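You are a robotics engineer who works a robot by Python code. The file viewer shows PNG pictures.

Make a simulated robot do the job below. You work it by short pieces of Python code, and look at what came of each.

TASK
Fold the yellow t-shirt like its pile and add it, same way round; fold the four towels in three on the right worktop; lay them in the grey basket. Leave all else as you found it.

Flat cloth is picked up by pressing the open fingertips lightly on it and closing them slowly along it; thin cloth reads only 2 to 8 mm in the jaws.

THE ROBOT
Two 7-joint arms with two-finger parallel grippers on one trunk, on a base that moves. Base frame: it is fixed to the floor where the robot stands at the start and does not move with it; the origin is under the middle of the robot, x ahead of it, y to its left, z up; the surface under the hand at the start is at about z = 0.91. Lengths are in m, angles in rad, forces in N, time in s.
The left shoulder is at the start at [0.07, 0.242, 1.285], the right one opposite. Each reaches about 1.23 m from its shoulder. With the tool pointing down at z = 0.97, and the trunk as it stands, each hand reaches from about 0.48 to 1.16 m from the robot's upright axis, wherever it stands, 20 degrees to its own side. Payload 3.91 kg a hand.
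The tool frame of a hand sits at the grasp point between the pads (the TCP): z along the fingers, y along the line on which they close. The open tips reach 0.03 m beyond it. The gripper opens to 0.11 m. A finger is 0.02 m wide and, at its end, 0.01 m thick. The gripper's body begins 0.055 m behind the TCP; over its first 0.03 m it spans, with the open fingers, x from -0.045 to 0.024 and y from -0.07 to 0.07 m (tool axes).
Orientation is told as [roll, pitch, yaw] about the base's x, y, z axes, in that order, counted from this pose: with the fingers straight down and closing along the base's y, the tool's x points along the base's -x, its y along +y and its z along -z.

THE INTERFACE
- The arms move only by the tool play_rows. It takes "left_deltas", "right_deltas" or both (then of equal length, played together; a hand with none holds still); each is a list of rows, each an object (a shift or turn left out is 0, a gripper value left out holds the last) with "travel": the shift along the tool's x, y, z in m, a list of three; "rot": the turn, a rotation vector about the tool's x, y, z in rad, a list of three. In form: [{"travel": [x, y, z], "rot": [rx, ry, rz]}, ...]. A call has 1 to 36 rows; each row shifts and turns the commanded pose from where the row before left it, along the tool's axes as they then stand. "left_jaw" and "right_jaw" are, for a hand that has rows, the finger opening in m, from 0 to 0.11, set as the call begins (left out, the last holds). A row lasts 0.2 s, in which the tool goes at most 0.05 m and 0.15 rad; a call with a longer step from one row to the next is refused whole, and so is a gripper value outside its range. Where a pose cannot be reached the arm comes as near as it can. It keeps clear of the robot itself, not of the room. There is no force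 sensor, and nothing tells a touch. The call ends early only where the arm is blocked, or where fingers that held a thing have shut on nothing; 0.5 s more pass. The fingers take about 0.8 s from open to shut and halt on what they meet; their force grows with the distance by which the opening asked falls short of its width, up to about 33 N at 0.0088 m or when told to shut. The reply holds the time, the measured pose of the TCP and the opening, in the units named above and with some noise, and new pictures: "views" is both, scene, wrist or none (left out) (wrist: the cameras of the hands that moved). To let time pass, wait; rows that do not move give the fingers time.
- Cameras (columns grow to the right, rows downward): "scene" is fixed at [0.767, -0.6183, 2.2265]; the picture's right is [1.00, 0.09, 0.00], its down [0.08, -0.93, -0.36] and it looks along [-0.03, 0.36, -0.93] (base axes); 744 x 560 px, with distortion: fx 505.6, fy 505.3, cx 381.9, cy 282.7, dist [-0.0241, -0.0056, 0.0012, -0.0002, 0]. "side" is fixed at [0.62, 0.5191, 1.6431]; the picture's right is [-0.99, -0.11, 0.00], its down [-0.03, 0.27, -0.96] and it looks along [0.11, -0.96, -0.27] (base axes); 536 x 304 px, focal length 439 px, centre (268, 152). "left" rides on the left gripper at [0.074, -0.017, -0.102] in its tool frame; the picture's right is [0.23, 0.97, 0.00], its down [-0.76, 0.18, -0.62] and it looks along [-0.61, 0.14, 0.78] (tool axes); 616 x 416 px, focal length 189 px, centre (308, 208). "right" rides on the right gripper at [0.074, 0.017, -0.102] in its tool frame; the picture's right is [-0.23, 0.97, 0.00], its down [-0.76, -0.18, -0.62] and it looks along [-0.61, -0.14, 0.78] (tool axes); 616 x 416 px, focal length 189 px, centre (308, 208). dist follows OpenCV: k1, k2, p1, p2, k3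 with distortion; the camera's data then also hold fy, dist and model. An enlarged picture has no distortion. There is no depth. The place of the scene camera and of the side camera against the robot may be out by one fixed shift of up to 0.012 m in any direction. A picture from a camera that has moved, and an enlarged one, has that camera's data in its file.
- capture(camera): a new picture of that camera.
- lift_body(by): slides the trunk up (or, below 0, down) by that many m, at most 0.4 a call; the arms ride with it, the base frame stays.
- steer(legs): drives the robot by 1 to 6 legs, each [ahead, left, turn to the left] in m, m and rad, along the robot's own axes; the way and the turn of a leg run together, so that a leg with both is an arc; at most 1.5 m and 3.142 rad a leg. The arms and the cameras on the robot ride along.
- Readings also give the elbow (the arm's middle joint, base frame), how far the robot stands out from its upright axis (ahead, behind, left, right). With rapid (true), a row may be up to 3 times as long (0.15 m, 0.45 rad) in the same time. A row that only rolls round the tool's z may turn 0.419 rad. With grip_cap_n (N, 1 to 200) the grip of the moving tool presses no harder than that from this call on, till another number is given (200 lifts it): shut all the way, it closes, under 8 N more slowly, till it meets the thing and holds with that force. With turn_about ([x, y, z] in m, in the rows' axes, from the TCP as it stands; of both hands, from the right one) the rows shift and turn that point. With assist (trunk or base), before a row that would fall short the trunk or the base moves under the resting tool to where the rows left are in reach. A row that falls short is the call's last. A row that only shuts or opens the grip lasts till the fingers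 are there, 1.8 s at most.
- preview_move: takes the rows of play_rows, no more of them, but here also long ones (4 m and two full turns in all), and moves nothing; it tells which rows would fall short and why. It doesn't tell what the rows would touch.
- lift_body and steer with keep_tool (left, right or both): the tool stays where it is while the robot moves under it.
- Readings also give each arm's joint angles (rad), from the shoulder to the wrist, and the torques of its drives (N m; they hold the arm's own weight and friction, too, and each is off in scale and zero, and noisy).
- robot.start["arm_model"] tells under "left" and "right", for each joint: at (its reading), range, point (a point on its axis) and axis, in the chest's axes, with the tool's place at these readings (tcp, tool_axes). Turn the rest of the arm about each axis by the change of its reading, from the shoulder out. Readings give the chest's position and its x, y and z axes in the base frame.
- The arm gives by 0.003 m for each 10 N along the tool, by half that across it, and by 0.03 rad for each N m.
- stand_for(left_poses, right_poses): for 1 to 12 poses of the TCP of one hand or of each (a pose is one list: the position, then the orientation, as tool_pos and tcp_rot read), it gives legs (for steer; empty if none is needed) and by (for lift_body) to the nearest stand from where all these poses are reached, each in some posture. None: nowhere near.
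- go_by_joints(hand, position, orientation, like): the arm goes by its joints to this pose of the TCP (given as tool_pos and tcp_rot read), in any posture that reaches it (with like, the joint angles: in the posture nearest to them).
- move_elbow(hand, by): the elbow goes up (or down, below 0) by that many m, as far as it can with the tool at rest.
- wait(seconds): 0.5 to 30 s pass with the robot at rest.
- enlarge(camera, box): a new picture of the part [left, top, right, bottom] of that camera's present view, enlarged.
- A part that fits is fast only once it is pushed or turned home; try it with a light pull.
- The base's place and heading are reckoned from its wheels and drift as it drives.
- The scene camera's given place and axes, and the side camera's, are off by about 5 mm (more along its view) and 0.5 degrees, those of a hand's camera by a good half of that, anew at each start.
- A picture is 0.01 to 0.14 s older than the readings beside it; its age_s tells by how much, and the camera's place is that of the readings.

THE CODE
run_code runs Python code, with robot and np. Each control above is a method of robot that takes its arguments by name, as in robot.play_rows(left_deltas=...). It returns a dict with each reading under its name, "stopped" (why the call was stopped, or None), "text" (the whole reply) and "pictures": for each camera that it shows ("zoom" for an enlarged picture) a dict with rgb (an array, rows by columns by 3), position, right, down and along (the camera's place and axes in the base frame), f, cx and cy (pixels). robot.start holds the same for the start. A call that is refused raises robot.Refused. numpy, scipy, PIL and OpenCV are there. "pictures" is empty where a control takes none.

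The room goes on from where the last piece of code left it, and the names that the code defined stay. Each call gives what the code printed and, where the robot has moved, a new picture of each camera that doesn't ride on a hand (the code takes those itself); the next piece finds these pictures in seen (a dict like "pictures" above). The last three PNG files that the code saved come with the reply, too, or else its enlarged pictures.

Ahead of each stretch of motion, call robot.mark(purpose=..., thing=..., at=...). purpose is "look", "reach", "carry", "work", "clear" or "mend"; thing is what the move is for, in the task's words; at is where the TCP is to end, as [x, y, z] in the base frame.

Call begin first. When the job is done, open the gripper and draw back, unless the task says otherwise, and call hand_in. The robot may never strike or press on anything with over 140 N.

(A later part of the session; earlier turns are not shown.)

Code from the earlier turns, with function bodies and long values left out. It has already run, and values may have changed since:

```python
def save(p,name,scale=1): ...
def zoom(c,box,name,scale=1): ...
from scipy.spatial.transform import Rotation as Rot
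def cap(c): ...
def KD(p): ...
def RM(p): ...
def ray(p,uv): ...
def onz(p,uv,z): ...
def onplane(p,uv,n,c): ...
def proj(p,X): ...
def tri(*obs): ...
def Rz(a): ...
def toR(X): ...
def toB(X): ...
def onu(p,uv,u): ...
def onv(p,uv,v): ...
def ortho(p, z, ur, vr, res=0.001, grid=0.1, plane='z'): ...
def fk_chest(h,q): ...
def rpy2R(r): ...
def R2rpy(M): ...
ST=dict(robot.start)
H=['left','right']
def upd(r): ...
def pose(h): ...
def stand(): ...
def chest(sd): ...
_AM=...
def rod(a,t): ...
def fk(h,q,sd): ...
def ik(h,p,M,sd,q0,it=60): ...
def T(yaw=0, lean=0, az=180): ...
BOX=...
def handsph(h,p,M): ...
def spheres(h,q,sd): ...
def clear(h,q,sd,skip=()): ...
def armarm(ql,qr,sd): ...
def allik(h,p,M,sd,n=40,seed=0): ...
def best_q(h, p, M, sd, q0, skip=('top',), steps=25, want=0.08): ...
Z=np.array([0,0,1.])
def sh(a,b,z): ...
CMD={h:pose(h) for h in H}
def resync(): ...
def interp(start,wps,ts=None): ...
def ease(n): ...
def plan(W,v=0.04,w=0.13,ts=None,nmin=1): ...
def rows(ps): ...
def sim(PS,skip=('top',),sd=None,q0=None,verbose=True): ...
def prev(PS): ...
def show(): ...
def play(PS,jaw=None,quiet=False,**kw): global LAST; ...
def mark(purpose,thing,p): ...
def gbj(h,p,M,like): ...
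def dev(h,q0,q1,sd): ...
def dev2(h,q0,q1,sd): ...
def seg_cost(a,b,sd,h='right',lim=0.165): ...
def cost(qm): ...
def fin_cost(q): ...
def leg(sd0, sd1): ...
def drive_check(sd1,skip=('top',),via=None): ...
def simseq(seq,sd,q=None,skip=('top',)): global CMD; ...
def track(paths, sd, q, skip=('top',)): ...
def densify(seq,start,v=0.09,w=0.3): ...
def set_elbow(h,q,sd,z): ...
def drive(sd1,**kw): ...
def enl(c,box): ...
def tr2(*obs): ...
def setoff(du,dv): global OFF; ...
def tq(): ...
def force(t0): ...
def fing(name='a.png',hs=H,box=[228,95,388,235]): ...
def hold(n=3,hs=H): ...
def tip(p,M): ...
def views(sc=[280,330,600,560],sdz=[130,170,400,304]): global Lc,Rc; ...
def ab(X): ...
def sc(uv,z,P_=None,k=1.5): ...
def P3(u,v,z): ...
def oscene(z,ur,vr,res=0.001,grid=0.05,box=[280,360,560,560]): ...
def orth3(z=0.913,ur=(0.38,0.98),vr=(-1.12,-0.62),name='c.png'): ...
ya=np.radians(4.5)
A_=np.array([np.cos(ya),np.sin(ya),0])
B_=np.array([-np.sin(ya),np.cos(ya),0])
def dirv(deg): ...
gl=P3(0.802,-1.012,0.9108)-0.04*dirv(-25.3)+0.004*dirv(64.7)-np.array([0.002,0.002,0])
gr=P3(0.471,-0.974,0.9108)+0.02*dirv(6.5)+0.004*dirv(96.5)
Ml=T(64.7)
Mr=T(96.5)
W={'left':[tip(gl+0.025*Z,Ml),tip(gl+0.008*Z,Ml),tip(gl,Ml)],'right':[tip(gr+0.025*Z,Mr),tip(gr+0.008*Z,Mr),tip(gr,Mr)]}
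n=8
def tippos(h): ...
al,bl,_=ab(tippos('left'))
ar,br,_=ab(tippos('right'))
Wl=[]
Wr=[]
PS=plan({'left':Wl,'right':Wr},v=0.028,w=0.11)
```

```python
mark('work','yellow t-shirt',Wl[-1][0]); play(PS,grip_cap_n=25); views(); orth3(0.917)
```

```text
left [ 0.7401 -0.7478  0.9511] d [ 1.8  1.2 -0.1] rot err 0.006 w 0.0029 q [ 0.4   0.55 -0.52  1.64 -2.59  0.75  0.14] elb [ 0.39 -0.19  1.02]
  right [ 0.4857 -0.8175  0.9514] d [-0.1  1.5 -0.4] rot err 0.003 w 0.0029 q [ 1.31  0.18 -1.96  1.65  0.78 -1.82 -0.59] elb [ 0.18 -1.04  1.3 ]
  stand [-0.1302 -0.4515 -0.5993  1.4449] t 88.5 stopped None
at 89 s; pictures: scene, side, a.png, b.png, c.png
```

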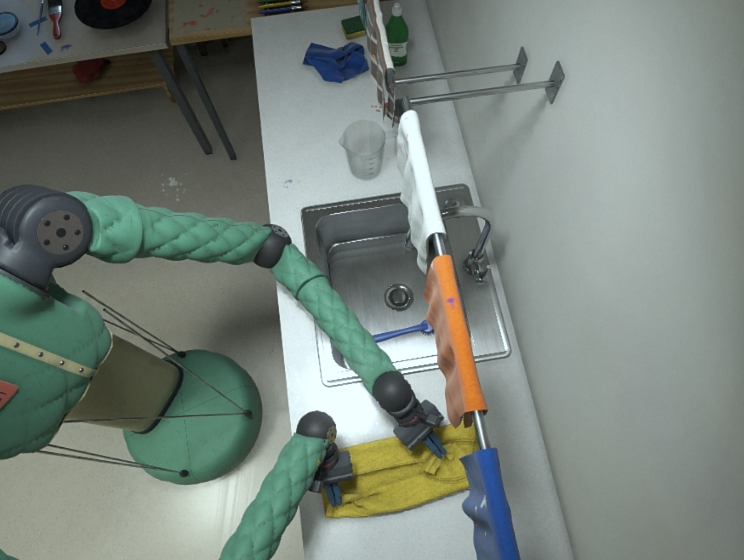

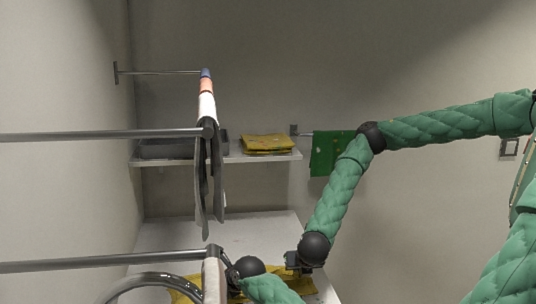

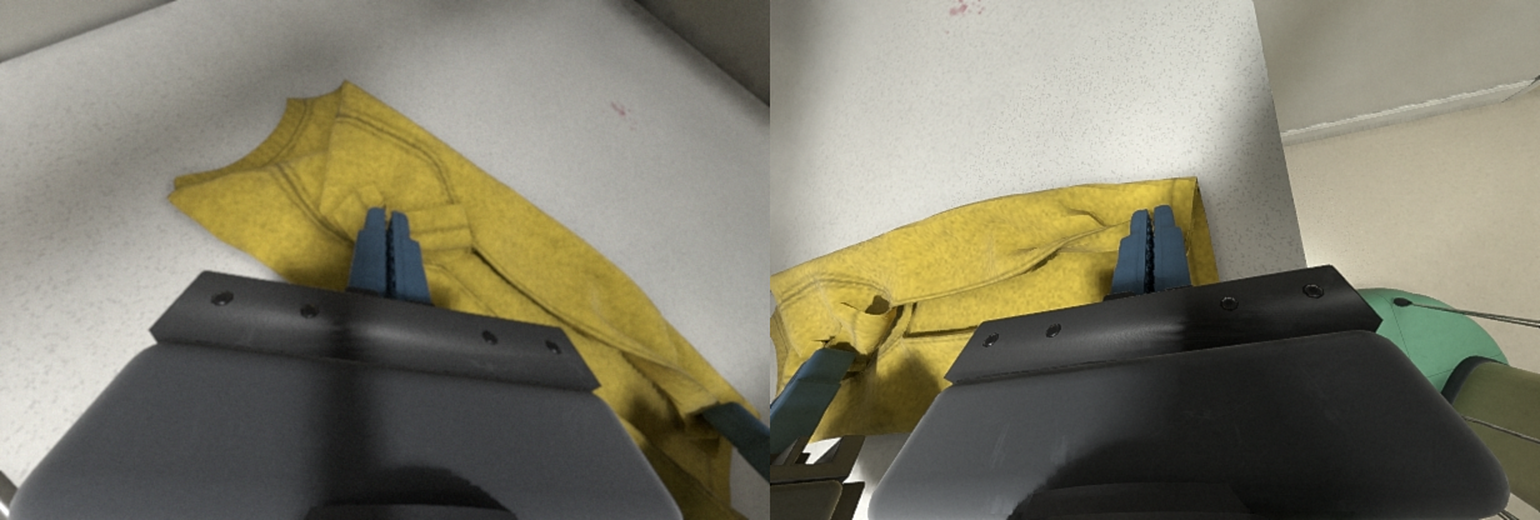

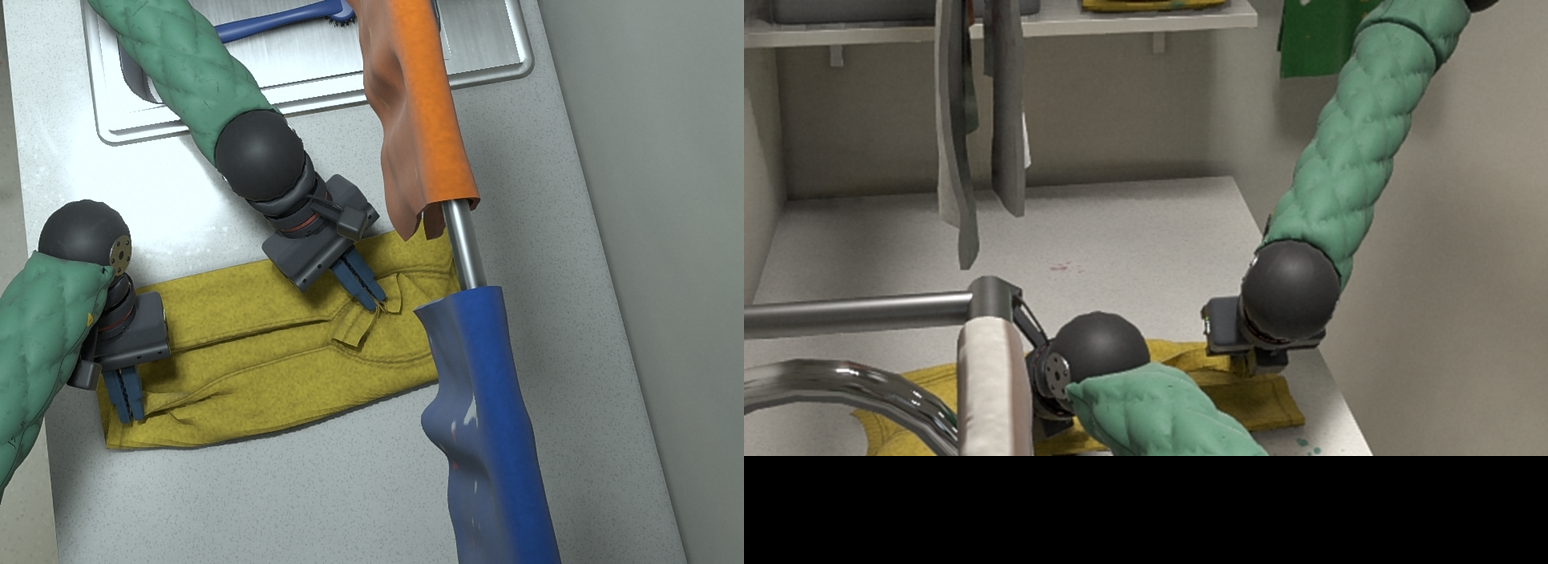

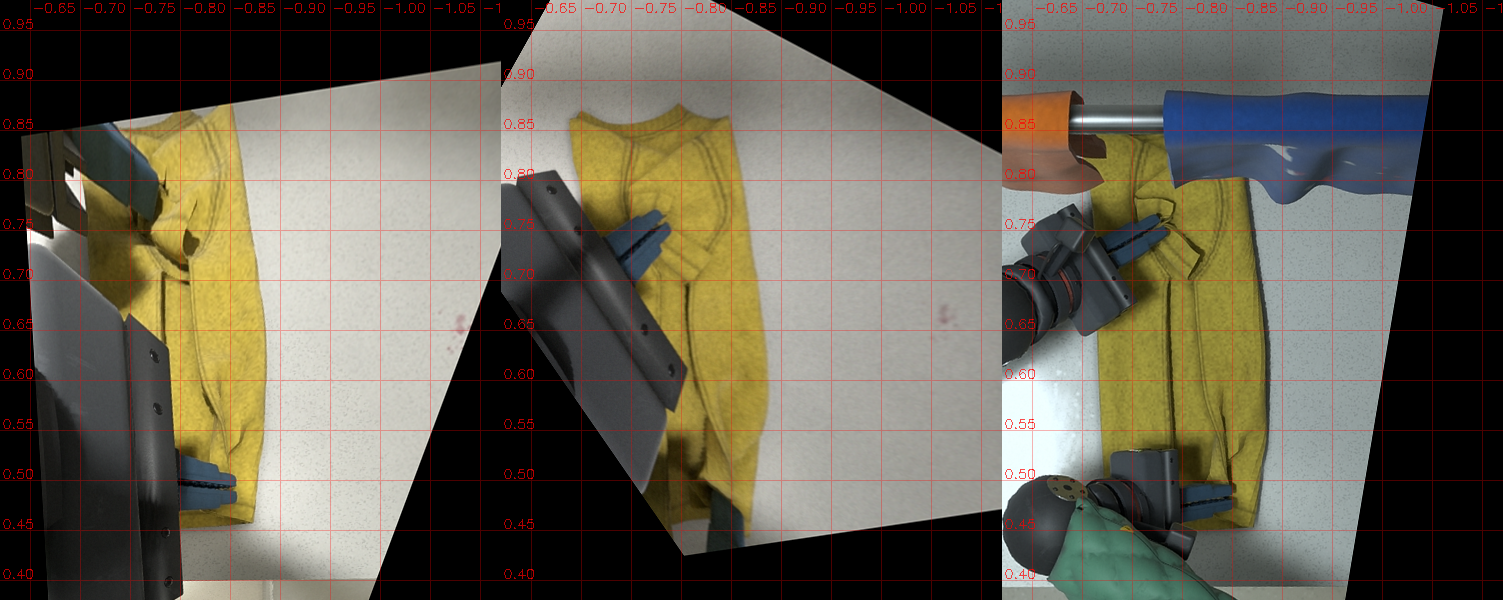

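```python
tl,tr_=tippos('left'),tippos('right'); Ml,Mr=CMD['left'][1],CMD['right'][1]
W={'left':[tip(tl,Ml),tip(tl+0.012*dirv(124)+0.008*Z,Ml),tip(tl+0.012*dirv(124)+0.045*Z,T(123,35,124)),tip(tl-0.015*dirv(124)+0.06*Z,T(120,15,124))],
   'right':[tip(tr_,Mr),tip(tr_+0.012*B_+0.008*Z,Mr),tip(tr_+0.012*B_+0.04*Z,T(93,25,94)),tip(tr_-0.005*B_+0.06*Z,T(94,5,94))]}
def withpause(PS,n=3): return {h:[PS[h][0]]*n+PS[h] for h in PS}
PS=withpause(plan({h:W[h][1:] for h in H},v=0.025)); q=sim(PS)
mark('clear','yellow t-shirt',W['left'][-1][0]); play(PS,jaw=0.035); views(); orth3(0.917)
```

```text
sim left n 11 err 0.000 [ 0.77  0.5  -0.69  1.46 -2.37  1.55  0.09] elb [ 0.5  -0.3   1.11] [('orange', (0.092, 11)), ('blue', (0.094, 11)), ('tap', (0.129, 10))]
 sim right n 11 err 0.000 [ 1.28  0.43 -1.63  1.72  1.2  -1.48 -0.91] elb [ 0.09 -1.12  1.29] [('green', (0.077, 11)), ('grail', (0.083, 11)), ('shelf', (0.114, 11))]
 arms 0.084
  left [ 0.7581 -0.774   1.0229] d [ 2.1  1.6 -0.1] rot err 0.005 w 0.0349 q [ 0.77  0.51 -0.7   1.47 -2.36  1.56  0.09] elb [ 0.49 -0.29  1.12]
  right [ 0.4876 -0.8416  1.0206] d [-0.   1.3 -0.3] rot err 0.006 w 0.0349 q [ 1.28  0.43 -1.63  1.73  1.2  -1.48 -0.9 ] elb [ 0.09 -1.12  1.3 ]
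  stand [-0.1302 -0.4515 -0.5993  1.4435] t 91.6 stopped None
at 92 s; pictures: scene, side, a.png, b.png, c.png
```

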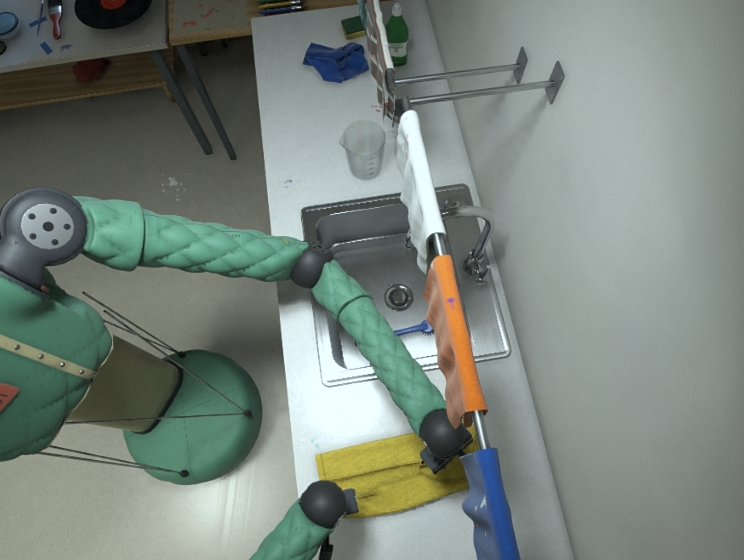

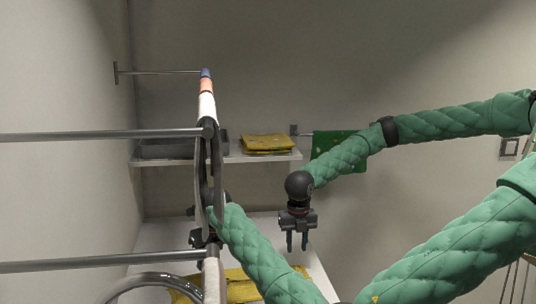

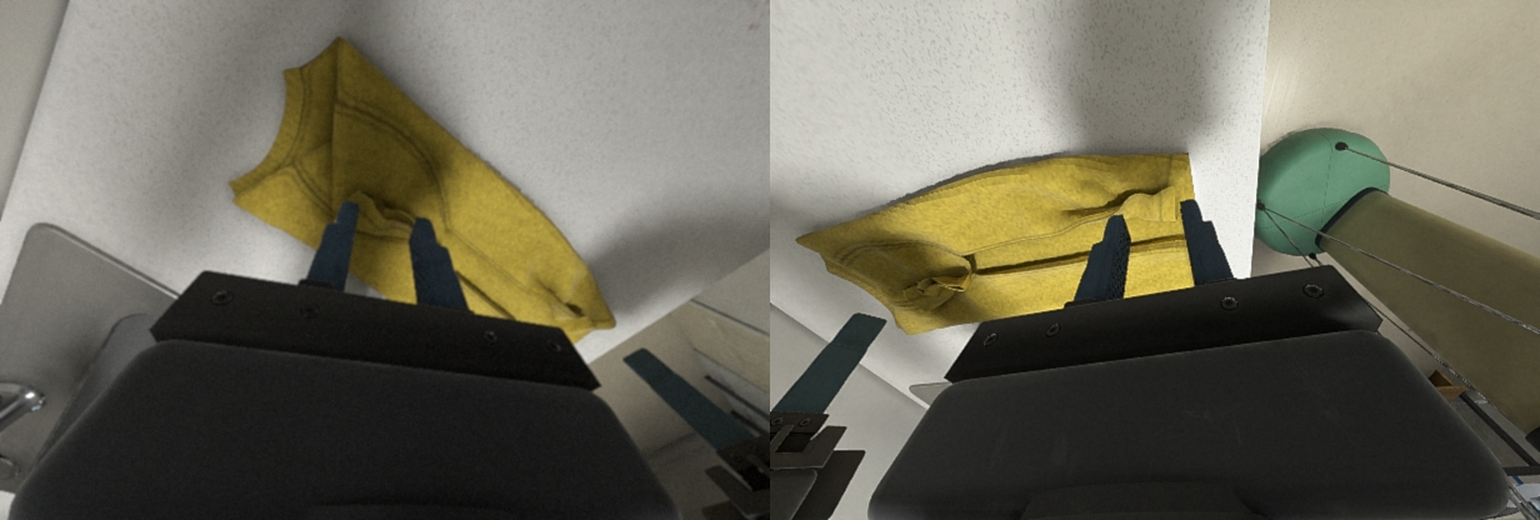

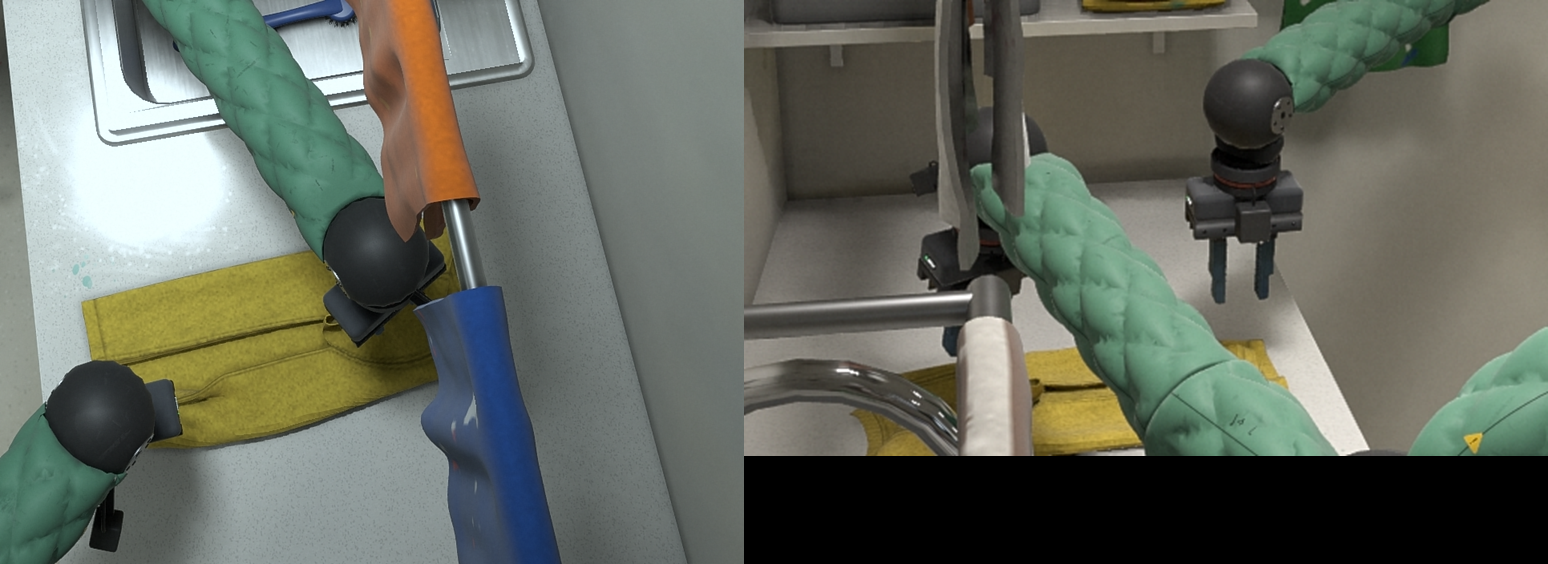

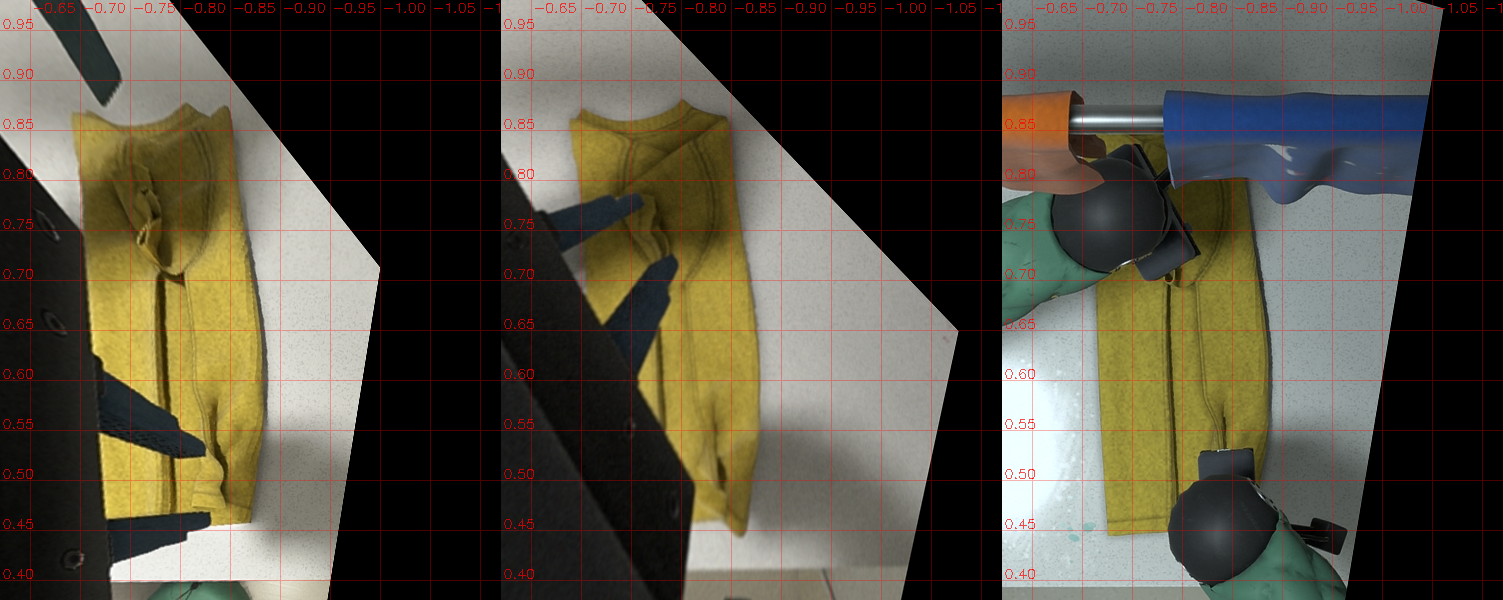

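```python
Mr=T(94); Ml=T(116)
c0=P3(0.752,-0.772,0); d=dirv(116)
W={'right':[tip(P3(0.489,-0.862,0.955),Mr),tip(P3(0.489,-0.864,0.931),Mr),tip(P3(0.488,-0.842,0.924),Mr),tip(P3(0.487,-0.828,0.9125),Mr)],
   'left':[tip(c0-0.035*d+0.975*Z,Ml),tip(c0-0.042*d+0.955*Z,Ml),tip(c0-0.04*d+0.935*Z,Ml),tip(c0-0.034*d+0.927*Z,Ml)]}
PS=plan(W,v=0.02); q=sim(PS); mark('work','yellow t-shirt',tip(c0+0.04*d+0.925*Z,Ml)[0]); play(PS,quiet=True); fing('c.png')
W={'left':[tip(c0+0.0*d+0.926*Z,Ml),tip(c0+0.032*d+0.924*Z,Ml),tip(c0+0.045*d+0.935*Z,Ml),tip(c0+0.04*d+0.99*Z,T(110,5,124))]}
play(plan(W,v=0.018)); views()
```

```text
sim right n 10 err 0.000 [ 1.18  0.41 -1.65  1.64  1.19 -1.37 -0.96] elb [ 0.09 -1.11  1.24] [('green', (0.073, 3)), ('grail', (0.077, 4)), ('shelf', (0.096, 6))]
 sim left n 10 err 0.000 [ 0.87  0.39 -0.8   1.17 -2.34  1.66 -0.03] elb [ 0.51 -0.37  1.13] [('blue', (0.09, 2)), ('orange', (0.091, 1)), ('tap', (0.127, 0))]
 arms 0.121
  left [ 0.7343 -0.7323  1.0192] d [ 1.3  1.5 -0.7] rot err 0.007 w 0.0349 q [ 0.78  0.56 -0.75  1.51 -2.28  1.7  -0.04] elb [ 0.5  -0.27  1.13]
  right [ 0.487  -0.8272  0.946 ] d [-0.   0.8  3.5] rot err 0.008 w 0.0348 q [ 1.19  0.41 -1.65  1.65  1.19 -1.38 -0.95] elb [ 0.08 -1.11  1.25]
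  stand [-0.1302 -0.4515 -0.5993  1.4442] t 97.7 stopped None
at 98 s; pictures: scene, side, c.png, a.png, b.png
```

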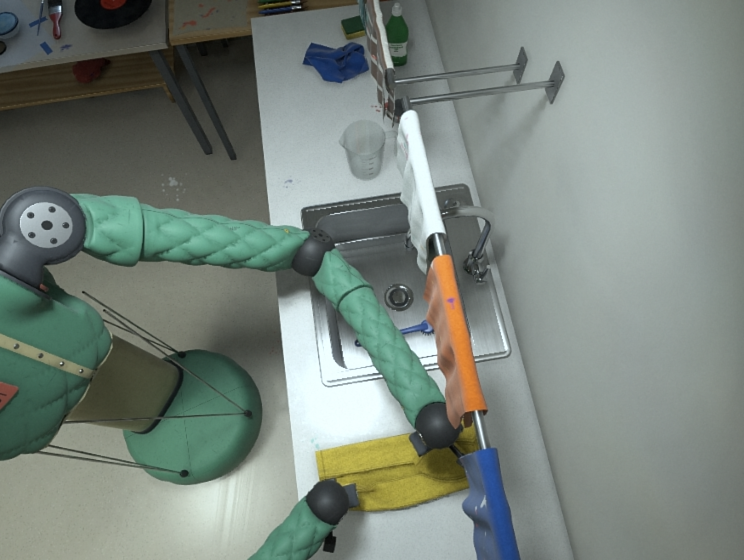

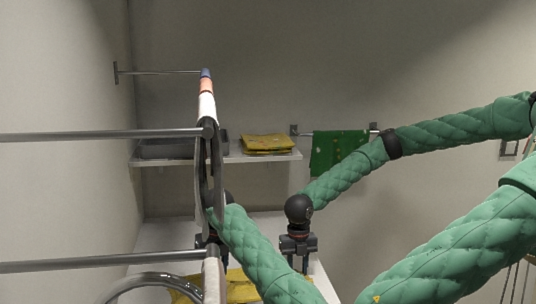

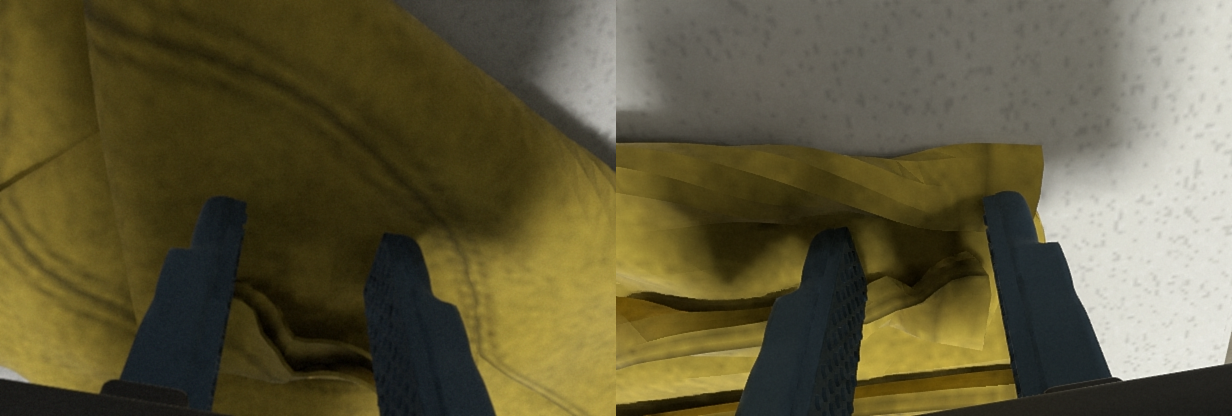

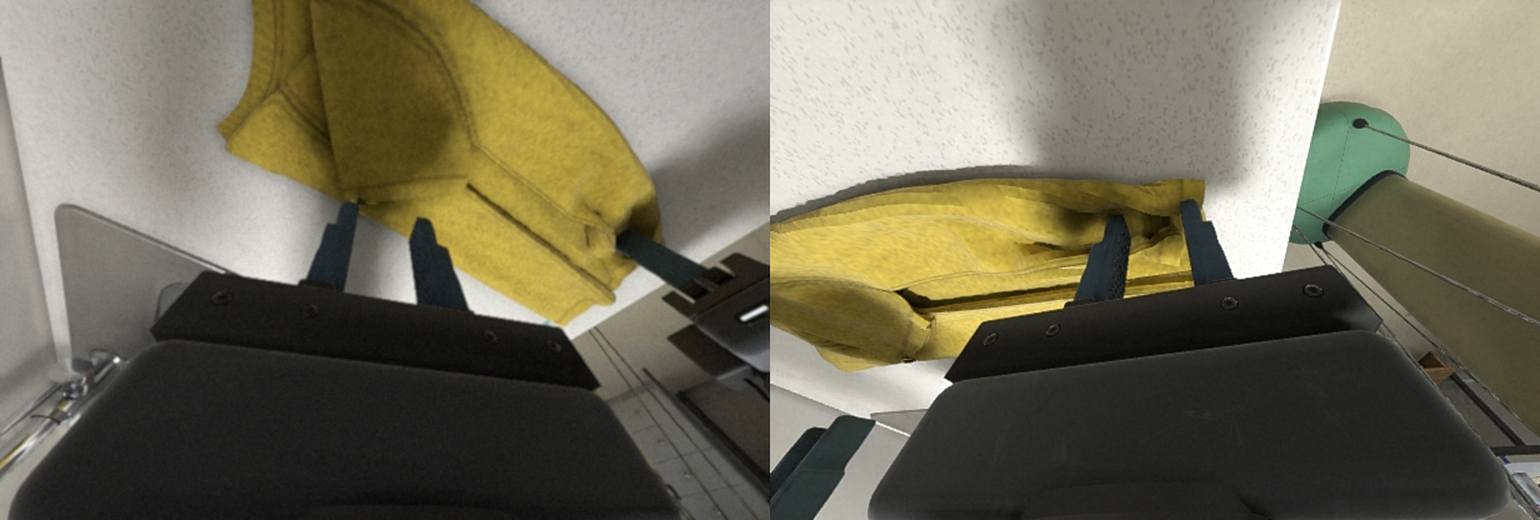

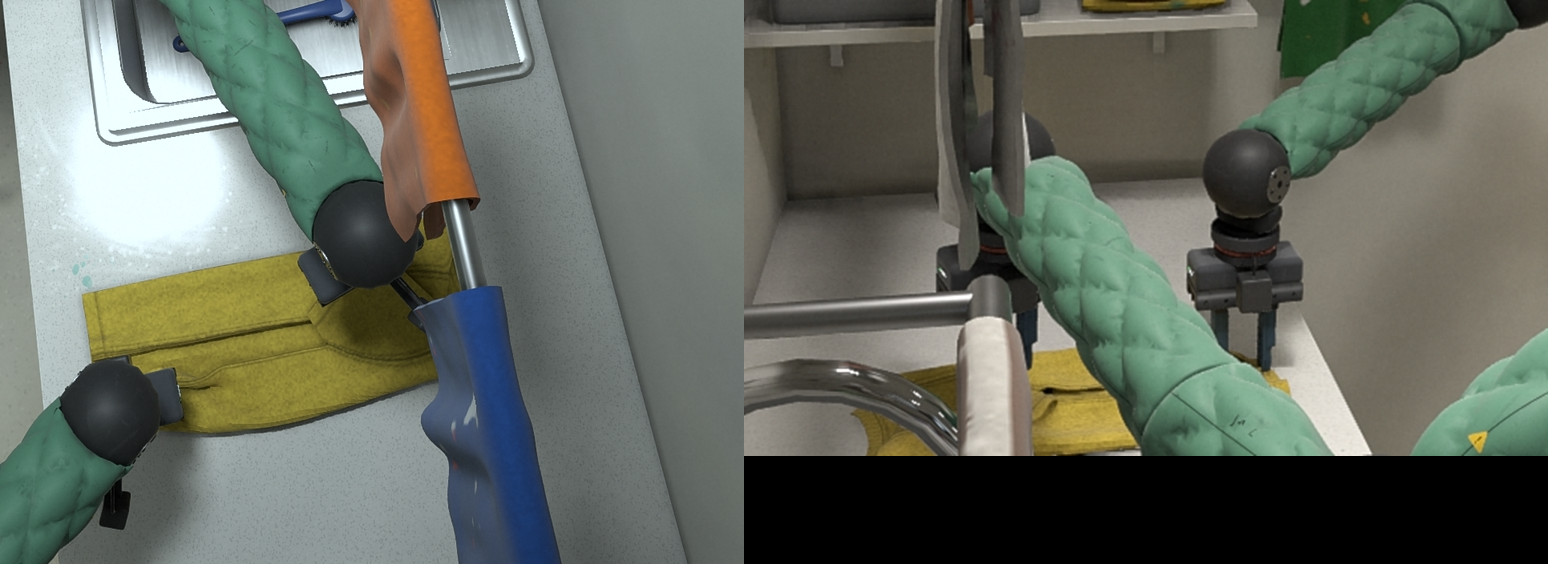

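```python
def HM(psi,pitch,splay,cam=-1):
    # frame heading psi; wrist leans back by pitch (90: fingers point ahead), toward the left by splay; camera right (-1) or left (+1)
    return Rz(np.radians(psi))@Rot.from_euler('y',-pitch,degrees=True).as_matrix()@T(90 if cam<0 else -90,splay,90)
Ml=HM(4,0,28); Mr=CMD['right'][1]
W={'left':[tip(P3(0.60,-0.70,0.985),HM(10,0,20)),tip(P3(0.495,-0.728,0.945),Ml),tip(P3(0.49,-0.735,0.917),Ml)]}
PS=plan(W,v=0.04); q=sim(PS); prev(PS)
```

```text
sim left n 10 err 0.000 [ 0.37  0.65 -0.74  2.   -2.38  1.28 -0.05] elb [ 0.4  -0.14  1.04] [('orange', (0.089, 0)), ('jug', (0.089, 6)), ('blue', (0.095, 0))]
 arms 0.008
 preview: every row is in reach
at 98 s; pictures: scene, side
```

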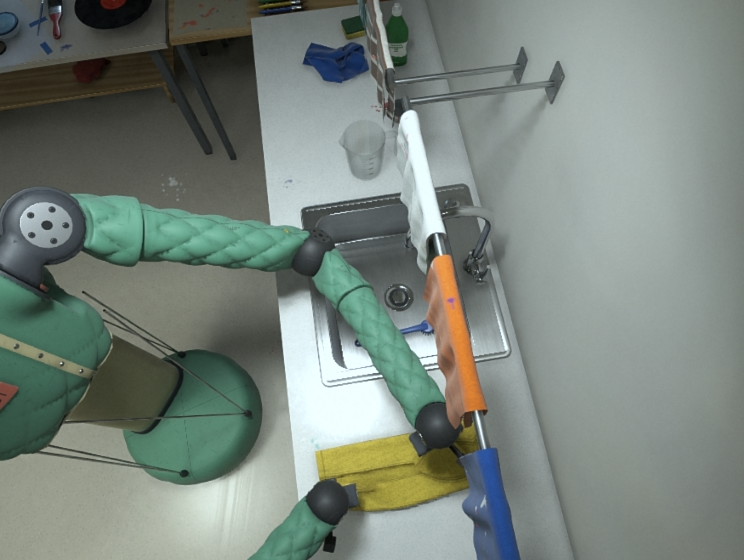

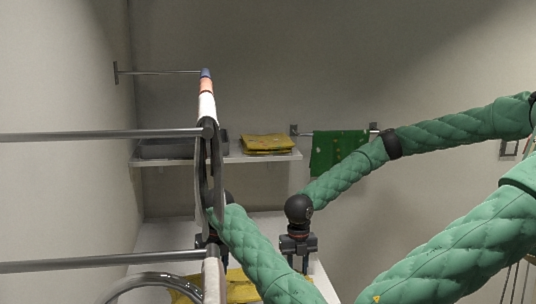

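```python
Ml=HM(4,0,38)
W={'left':[tip(P3(0.60,-0.70,0.985),HM(10,0,28)),tip(P3(0.495,-0.732,0.945),Ml),tip(P3(0.49,-0.742,0.9185),Ml)]}
PS=plan(W,v=0.04); q=sim(PS); mark('mend','yellow t-shirt',W['left'][-1][0]); play(PS)
W={'right':[tip(P3(0.487,-0.832,0.9205),Mr),tip(P3(0.488,-0.85,0.9205),Mr),tip(P3(0.490,-0.874,0.920),Mr)]}
mark('mend','yellow t-shirt',W['right'][-1][0]); play(plan(W,v=0.012)); views(); fing('c.png')
```

```text
sim left n 10 err 0.000 [ 0.29  0.66 -0.68  2.01 -2.38  1.1  -0.1 ] elb [ 0.38 -0.12  1.03] [('jug', (0.076, 5)), ('orange', (0.089, 0)), ('blue', (0.095, 0))]
 arms 0.027
  left [ 0.4897 -0.7226  0.9438] d [1.  1.  1.7] rot err 0.005 w 0.0349 q [ 0.28  0.65 -0.67  2.01 -2.37  1.1  -0.12] elb [ 0.36 -0.12  1.03]
  right [ 0.487  -0.8269  0.946 ] d [-0.   1.1  3.5] rot err 0.005 w 0.0348 q [ 1.19  0.41 -1.65  1.64  1.19 -1.37 -0.96] elb [ 0.08 -1.11  1.25]
  stand [-0.1302 -0.4515 -0.5993  1.4456] t 100.1 stopped None
  left [ 0.4898 -0.7227  0.9437] d [1.  0.9 1.6] rot err 0.007 w 0.0349 q [ 0.28  0.65 -0.67  2.01 -2.37  1.1  -0.12] elb [ 0.36 -0.12  1.03]
  right [ 0.4897 -0.8729  0.9497] d [-0.3  1.1 -0.3] rot err 0.008 w 0.0348 q [ 1.2   0.45 -1.63  1.62  1.21 -1.36 -1.03] elb [ 0.06 -1.12  1.26]
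  stand [-0.1302 -0.4515 -0.5993  1.4454] t 101.8 stopped None
at 102 s; pictures: scene, side, a.png, b.png, c.png
```

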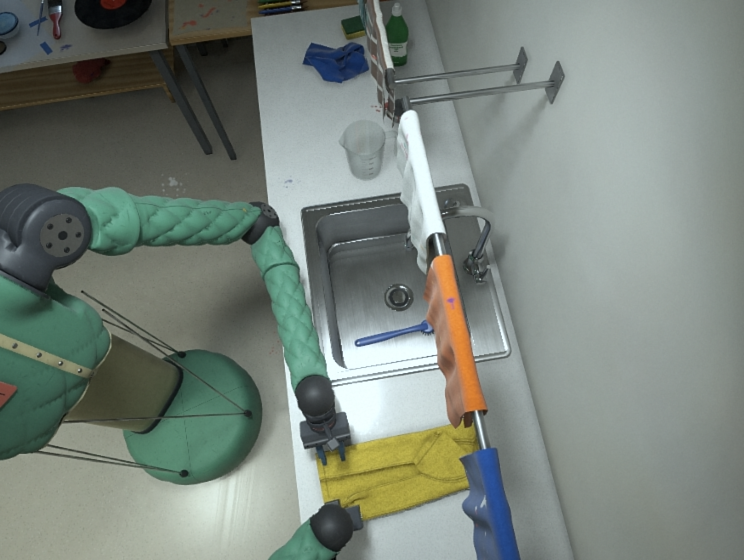

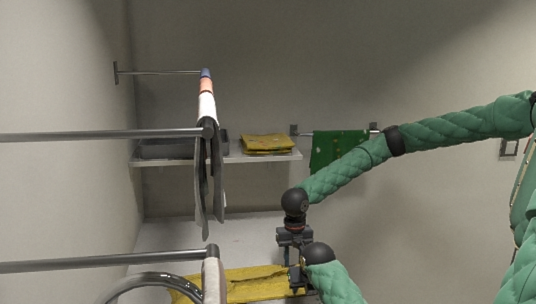

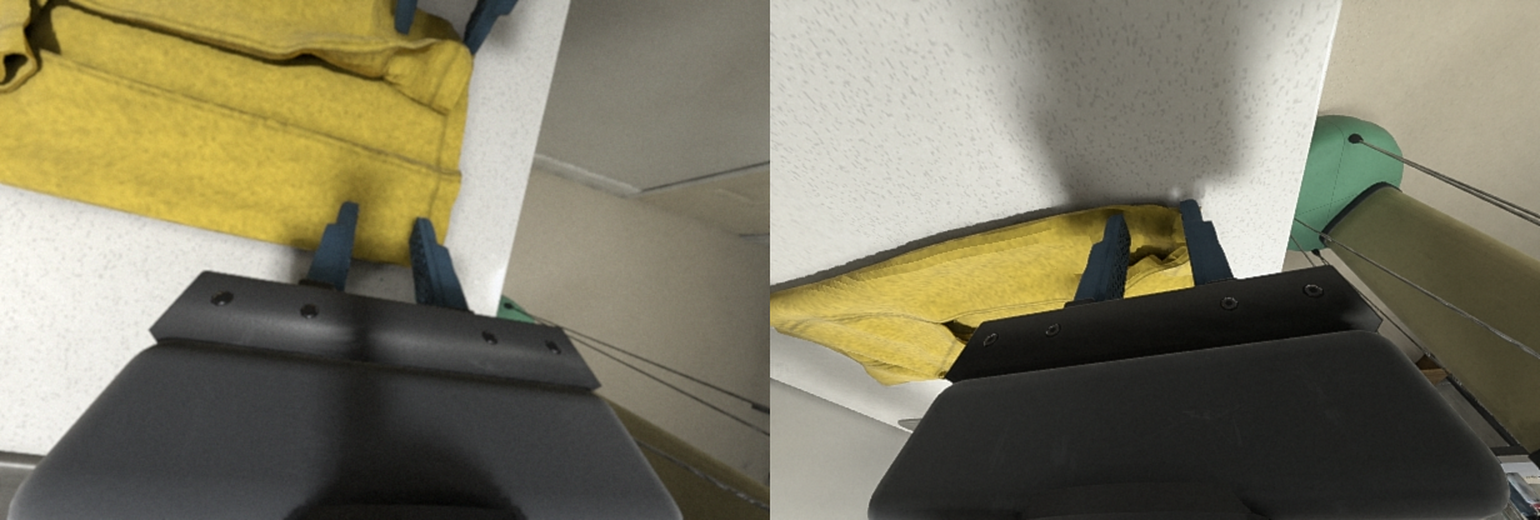

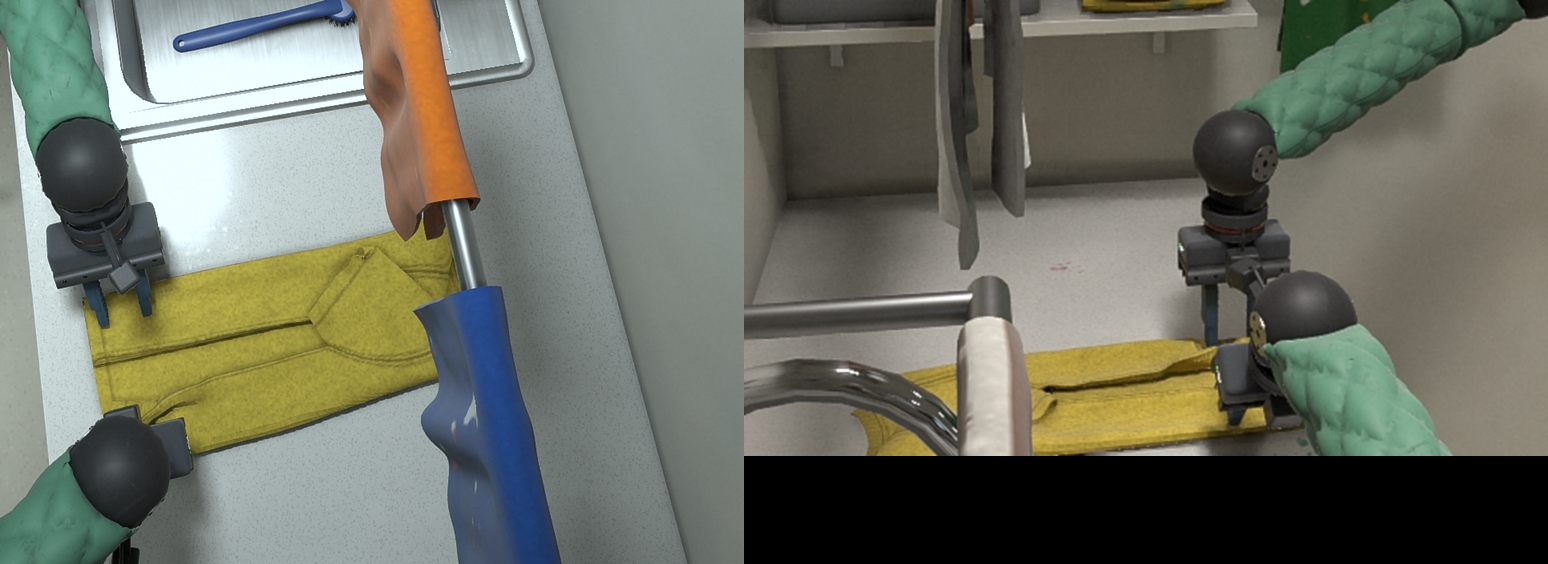

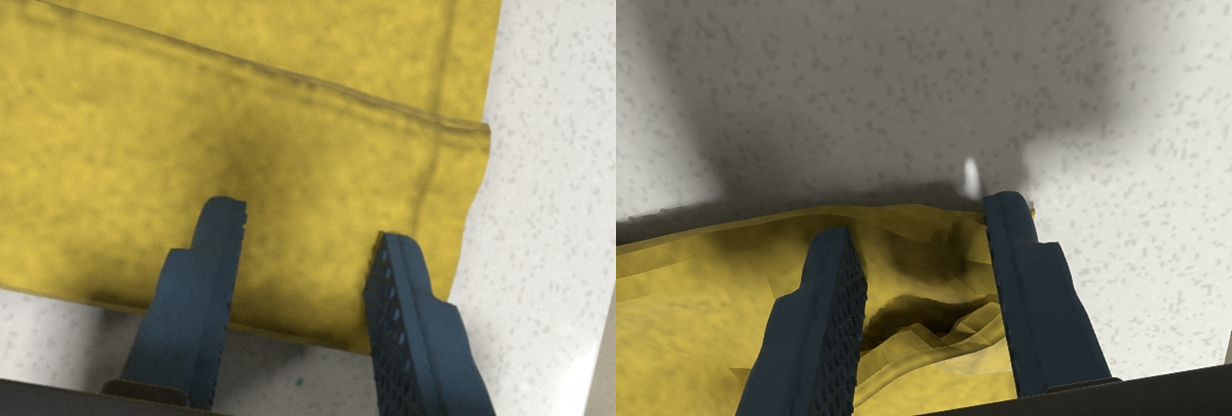

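```python
def sim(PS,skip=('top',),sd=None,q0=None,verbose=True):
    sd=stand() if sd is None else sd; q={h:np.array(ST[h+'_joint angles'] if q0 is None else q0[h]) for h in H}; worst={h:{} for h in H}; aa=9;err={h:0 for h in H}; lim={h:(9,) for h in H}
    n=len(next(iter(PS.values()))); lo,hi=BOX['top']
    for i in range(n):
        for h in PS:
            q[h],e=ik(h,*PS[h][i],sd,q[h]); err[h]=max(err[h],e); c=clear(h,q[h],sd,skip)
            C,Rr=spheres(h,q[h],sd); c['top*']=(np.linalg.norm(np.maximum(np.maximum(lo-C,C-hi),0),axis=1)-Rr).min()
            for k,d in c.items():
                if d<worst[h].get(k,(9,))[0]: worst[h][k]=(round(float(d),3),i)
            rg=_AM[h]['rg']; m=np.minimum(q[h]-rg[:,0],rg[:,1]-q[h])
            if m.min()<lim[h][0]: lim[h]=(round(float(m.min()),2),'q%d'%(m.argmin()+1),i)
        aa=min(aa,armarm(q['left'],q['right'],sd))
    if verbose:
        for h in PS: print(' sim',h,'n',n-1,'err %.3f'%err[h],q[h].round(2),'elb',fk(h,q[h],sd)[2][3].round(2),lim[h],sorted(worst[h].items(),key=lambda x:x[1])[:3])
        print(' arms %.3f'%aa)
    return q
def halfseq(p0=90,spl=30,spr=-5):
    vl,vr=-0.748,-0.873
    return [('slide',{'left':[tip(P3(0.49,-0.742,0.9185),Ml),tip(P3(0.402,-0.748,0.9185),Ml)],'right':[tip(P3(0.49,-0.872,0.9135),Mr),tip(P3(0.402,-0.878,0.9135),Mr)]}),
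    ('toclamp',{'left':[tip(P3(0.39,vl,0.96),HM(4,20,35)),tip(P3(0.335,vl,0.945),HM(4,p0-20,spl)),tip(P3(0.335,vl,0.912),HM(4,p0,spl)),tip(P3(0.384,vl,0.912),HM(4,p0,spl))],
               'right':[tip(P3(0.39,vr,0.96),HM(4,20,0)),tip(P3(0.335,vr,0.945),HM(4,p0-20,spr)),tip(P3(0.335,vr,0.912),HM(4,p0,spr)),tip(P3(0.384,vr,0.912),HM(4,p0,spr))]}),
    ('fold',{'left':[tip(P3(0.42,vl,1.0),HM(4,p0-25,spl)),tip(P3(0.58,vl+0.014,1.07),HM(4,25,spl)),tip(P3(0.76,vl+0.027,0.94),HM(4,-15,spl))],
             'right':[tip(P3(0.42,vr,1.0),HM(4,p0-25,spr)),tip(P3(0.58,vr+0.014,1.07),HM(4,25,spr)),tip(P3(0.76,vr+0.027,0.94),HM(4,-15,spr))]})]
q=simseq(halfseq(),stand())
```

```text
slide
 sim left n 4 err 0.000 [ 0.21  0.61 -0.72  2.12 -2.53  1.15 -0.  ] elb [ 0.34 -0.12  1.  ] (0.33, 'q5', 4) [('top*', (0.045, 4)), ('jug', (0.115, 0)), ('tap', (0.254, 0))]
 sim right n 4 err 0.000 [ 1.17  0.58 -1.66  1.81  1.16 -1.35 -0.95] elb [ 0.01 -1.16  1.26] (0.64, 'q6', 0) [('grail', (0.055, 4)), ('green', (0.073, 3)), ('top*', (0.086, 4))]
 arms 0.070
toclamp
 sim left n 14 err 0.126 [ 1.46  0.01 -2.5   1.96 -2.74  1.96  1.12] elb [ 0.51 -0.61  1.35] (0.05, 'q6', 14) [('white', (0.033, 4)), ('top*', (0.042, 2)), ('orange', (0.081, 5))]
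 sim right n 14 err 0.000 [-0.06  0.49 -0.53  1.86 -1.05  0.17 -0.14] elb [-0.33 -0.89  0.96] (0.35, 'q4', 7) [('grail', (0.054, 1)), ('green', (0.077, 0)), ('wallR', (0.083, 5))]
 arms 0.005
fold
 sim left n 15 err 0.120 [ 1.5   0.77 -2.09  1.36 -0.86  0.65 -0.7 ] elb [ 0.61 -0.23  1.39] (0.02, 'q3', 8) [('white', (-0.013, 13)), ('orange', (0.004, 12)), ('tap', (0.007, 15))]
 sim right n 15 err 0.025 [ 1.31 -0.35 -2.01  0.16  1.92 -1.5  -1.72] elb [ 0.32 -0.78  1.3 ] (0.05, 'q2', 14) [('blue', (0.062, 12)), ('grail', (0.067, 6)), ('wallR', (0.07, 5))]
 arms 0.009
at 102 s; pictures: none, as the robot has not moved
```

```python
def track(paths,sd,q,skip=('top',)):
    q={h:np.array(q[h]) for h in H}; w=(9,''); er=0; m4=9; lm=(9,''); lo,hi=BOX['top']
    for i,d in enumerate(paths):
        for h in d:
            q[h],e=ik(h,*d[h],sd,q[h],12); er=max(er,e); m4=min(m4,q[h][3])
            rg=_AM[h]['rg']; m=np.minimum(q[h]-rg[:,0],rg[:,1]-q[h]); m[1]=q[h][1]+0.25
            if m.min()<lm[0]: lm=(round(float(m.min()),2),h[0]+' q%d %d'%(m.argmin()+1,i))
            C,Rr=spheres(h,q[h],sd)
            ds=np.linalg.norm(np.maximum(np.maximum(_LO[:,None]-C,C-_HI[:,None]),0),axis=2)-Rr
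            ds[0,:12]+=0.04
            for s in skip:
                if s!='top': ds[_BN.index(s)]=9
            k=np.unravel_index(ds.argmin(),ds.shape)
            if ds[k]<w[0]: w=(round(float(ds[k]),3),h[0]+' '+_BN[k[0]]+' %d'%i)
        a=armarm(q['left'],q['right'],sd)+0.025
        if a<w[0]: w=(round(float(a),3),'arms %d'%i)
    return w,round(float(er),3),round(float(m4),2),lm,q
def boxarr():
    global _BN,_LO,_HI
    _BN=list(BOX); _LO=np.array([BOX[k][0] for k in _BN]); _HI=np.array([BOX[k][1] for k in _BN])
boxarr()
def score(w,er,m4,lm): return round(min(w[0],0.06)-3*er-max(0,0.4-m4)*0.2+0.15*min(lm[0],0.2),3)
hs=halfseq(90,35,-5)
up={'left':[tip(P3(0.40,-0.748,0.98),HM(4,0,35))],'right':[tip(P3(0.40,-0.885,0.98),HM(4,0,-5))]}
qs={h:np.array(ST[h+'_joint angles']) for h in H}
qs=track(densify([hs[0],('up',up)],dict(CMD)),stand(),qs)[4]
res=[]
for u0 in(-0.36,-0.31,-0.26,-0.21):
  for v0 in(-0.75,-0.68,-0.61,-0.54):
    for hd in(-25,-15,-5,5):
      for z in(1.25,1.33,1.444):
        sd_=np.array([u0,v0,np.radians(hd),z]); st={h:fk(h,qs[h],np.r_[sd_[:3],1.444])[:2] for h in H}
        sq=[('toclamp',{h:hs[1][1][h][1:] for h in H}),hs[2]]
        w,er,m4,lm,q=track(densify(sq,st),sd_,qs); res.append((score(w,er,m4,lm),sd_,w,er,m4,lm))
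res.sort(key=lambda r:-r[0])
for r in res[:12]: print(r)
```

```text
(-0.151, array([-0.21  , -0.75  , -0.2618,  1.444 ]), (-0.07, 'r wallR 0'), 0.021, 0.32, (-0.01, 'l q2 2'))
(-0.174, array([-0.21  , -0.75  , -0.0873,  1.444 ]), (-0.07, 'r wallR 2'), 0.03, 0.55, (-0.09, 'l q2 3'))
(-0.196, array([-0.21  , -0.75  ,  0.0873,  1.444 ]), (-0.07, 'r grail 3'), 0.037, 0.65, (-0.1, 'l q2 10'))
(-0.203, array([-0.26  , -0.75  ,  0.0873,  1.444 ]), (-0.07, 'r grail 3'), 0.042, 0.35, (0.02, 'l q2 10'))
(-0.23, array([-0.26  , -0.75  , -0.0873,  1.444 ]), (-0.07, 'r grail 2'), 0.04, 0.28, (-0.11, 'l q2 3'))
(-0.239, array([-0.31  , -0.75  , -0.0873,  1.33  ]), (-0.07, 'r wallR 3'), 0.042, 0.17, (0.02, 'l q5 2'))
(-0.246, array([-0.21  , -0.75  , -0.0873,  1.25  ]), (-0.07, 'r green 0'), 0.055, 0.82, (-0.07, 'l q2 9'))
(-0.248, array([-0.26  , -0.68  ,  0.0873,  1.444 ]), (-0.062, 'r wallR 3'), 0.05, 0.28, (-0.08, 'l q2 3'))
(-0.249, array([-0.26  , -0.75  , -0.0873,  1.25  ]), (-0.07, 'r green 0'), 0.055, 0.42, (-0.09, 'l q2 9'))
(-0.249, array([-0.26  , -0.75  ,  0.0873,  1.25  ]), (-0.07, 'r green 1'), 0.055, 0.62, (-0.09, 'l q2 9'))
(-0.264, array([-0.26  , -0.68  , -0.2618,  1.444 ]), (-0.062, 'r wallR 1'), 0.063, 0.32, (0.02, 'l q2 9'))
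(-0.268, array([-0.31  , -0.75  ,  0.0873,  1.444 ]), (-0.07, 'r grail 10'), 0.054, 0.22, (-0.0, 'l q2 13'))
at 102 s; pictures: none, as the robot has not moved
```

```python
def halfseq(p0,spl,spr,pe):
    vl,vr=-0.748,-0.873
    return [('toclamp',{'left':[tip(P3(0.372,vl,0.95),HM(4,p0*0.7,spl)),tip(P3(0.378,vl,0.90),HM(4,p0,spl)),tip(P3(0.392,vl,0.918),HM(4,p0,spl))],
               'right':[tip(P3(0.372,vr,0.95),HM(4,p0*0.7,spr)),tip(P3(0.378,vr,0.90),HM(4,p0,spr)),tip(P3(0.392,vr,0.918),HM(4,p0,spr))]}),
    ('fold',{'left':[tip(P3(0.43,vl,1.0),HM(4,p0-15,spl)),tip(P3(0.58,vl+0.014,1.06),HM(4,15,spl)),tip(P3(0.75,vl+0.027,0.94),HM(4,pe,spl))],
             'right':[tip(P3(0.43,vr,1.0),HM(4,p0-15,spr)),tip(P3(0.58,vr+0.014,1.06),HM(4,15,spr)),tip(P3(0.75,vr+0.027,0.94),HM(4,pe,spr))]})]
res=[]; s0=stand()
for (p0,spl,spr,pe) in [(45,35,0,-20),(45,40,5,-20)]:
 for du in(0,0.05,0.1):
  for dv in(0,-0.05,0.04):
    for dh in(0,10,20):
      for z in(1.34,1.444):
        sd_=np.array([s0[0]+du,s0[1]+dv,s0[2]+np.radians(dh),z]); st={h:fk(h,qs[h],np.r_[sd_[:3],1.444])[:2] for h in H}
        w,er,m4,lm,q=track(densify(halfseq(p0,spl,spr,pe),st),sd_,qs); res.append((score(w,er,m4,lm),spl,(du,dv,dh,z),w,er,m4,lm))
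res.sort(key=lambda r:-r[0])
for r in res[:12]: print(r)
for r in res:
    if r[2][:3]==(0,0,0): print(r)
```

```text
(0.002, 35, (0, 0.04, 20, 1.34), (0.003, 'l top 3'), 0.0, 0.88, (-0.01, 'l q2 6'))
(-0.015, 35, (0.05, 0.04, 20, 1.34), (-0.018, 'l top 2'), 0.0, 1.1, (0.02, 'l q2 6'))
(-0.029, 35, (0.05, 0, 20, 1.34), (-0.022, 'r grail 10'), 0.0, 1.13, (-0.05, 'l q2 6'))
(-0.047, 35, (0, 0, 20, 1.34), (-0.011, 'r grail 9'), 0.013, 0.91, (0.02, 'l q5 4'))
(-0.054, 35, (0.05, 0.04, 10, 1.34), (-0.062, 'l top 0'), 0.0, 0.91, (0.05, 'l q5 2'))
(-0.054, 35, (0.1, 0.04, 10, 1.34), (-0.062, 'l top 0'), 0.0, 1.13, (0.05, 'l q5 4'))
(-0.056, 35, (0.05, 0.04, 0, 1.34), (-0.062, 'l top 0'), 0.0, 0.64, (0.04, 'l q3 2'))
(-0.058, 35, (0.1, 0, 0, 1.34), (-0.062, 'l top 0'), 0.0, 0.97, (0.03, 'l q3 3'))
(-0.058, 35, (0.1, 0, 10, 1.34), (-0.062, 'l top 0'), 0.0, 1.15, (0.03, 'l q3 11'))
(-0.059, 35, (0.1, 0.04, 0, 1.34), (-0.062, 'l top 0'), 0.0, 0.93, (0.02, 'l q3 7'))
(-0.065, 35, (0, 0.04, 10, 1.34), (-0.026, 'l top 1'), 0.014, 0.6, (0.02, 'l q5 4'))
(-0.075, 35, (0, 0.04, 20, 1.444), (0.036, 'l tap 15'), 0.038, 0.73, (0.02, 'l q5 3'))
(-0.214, 35, (0, 0, 0, 1.444), (0.003, 'l tap 10'), 0.05, 0.15, (-0.11, 'r q2 10'))
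(-0.228, 35, (0, 0, 0, 1.34), (-0.057, 'l top 0'), 0.052, 0.35, (-0.03, 'r q2 10'))
(-0.266, 40, (0, 0, 0, 1.444), (0.006, 'l tap 10'), 0.072, 0.2, (-0.11, 'r q2 10'))
(-0.313, 40, (0, 0, 0, 1.34), (-0.057, 'l top 0'), 0.064, 0.18, (-0.13, 'r q2 10'))
at 102 s; pictures: none, as the robot has not moved
```

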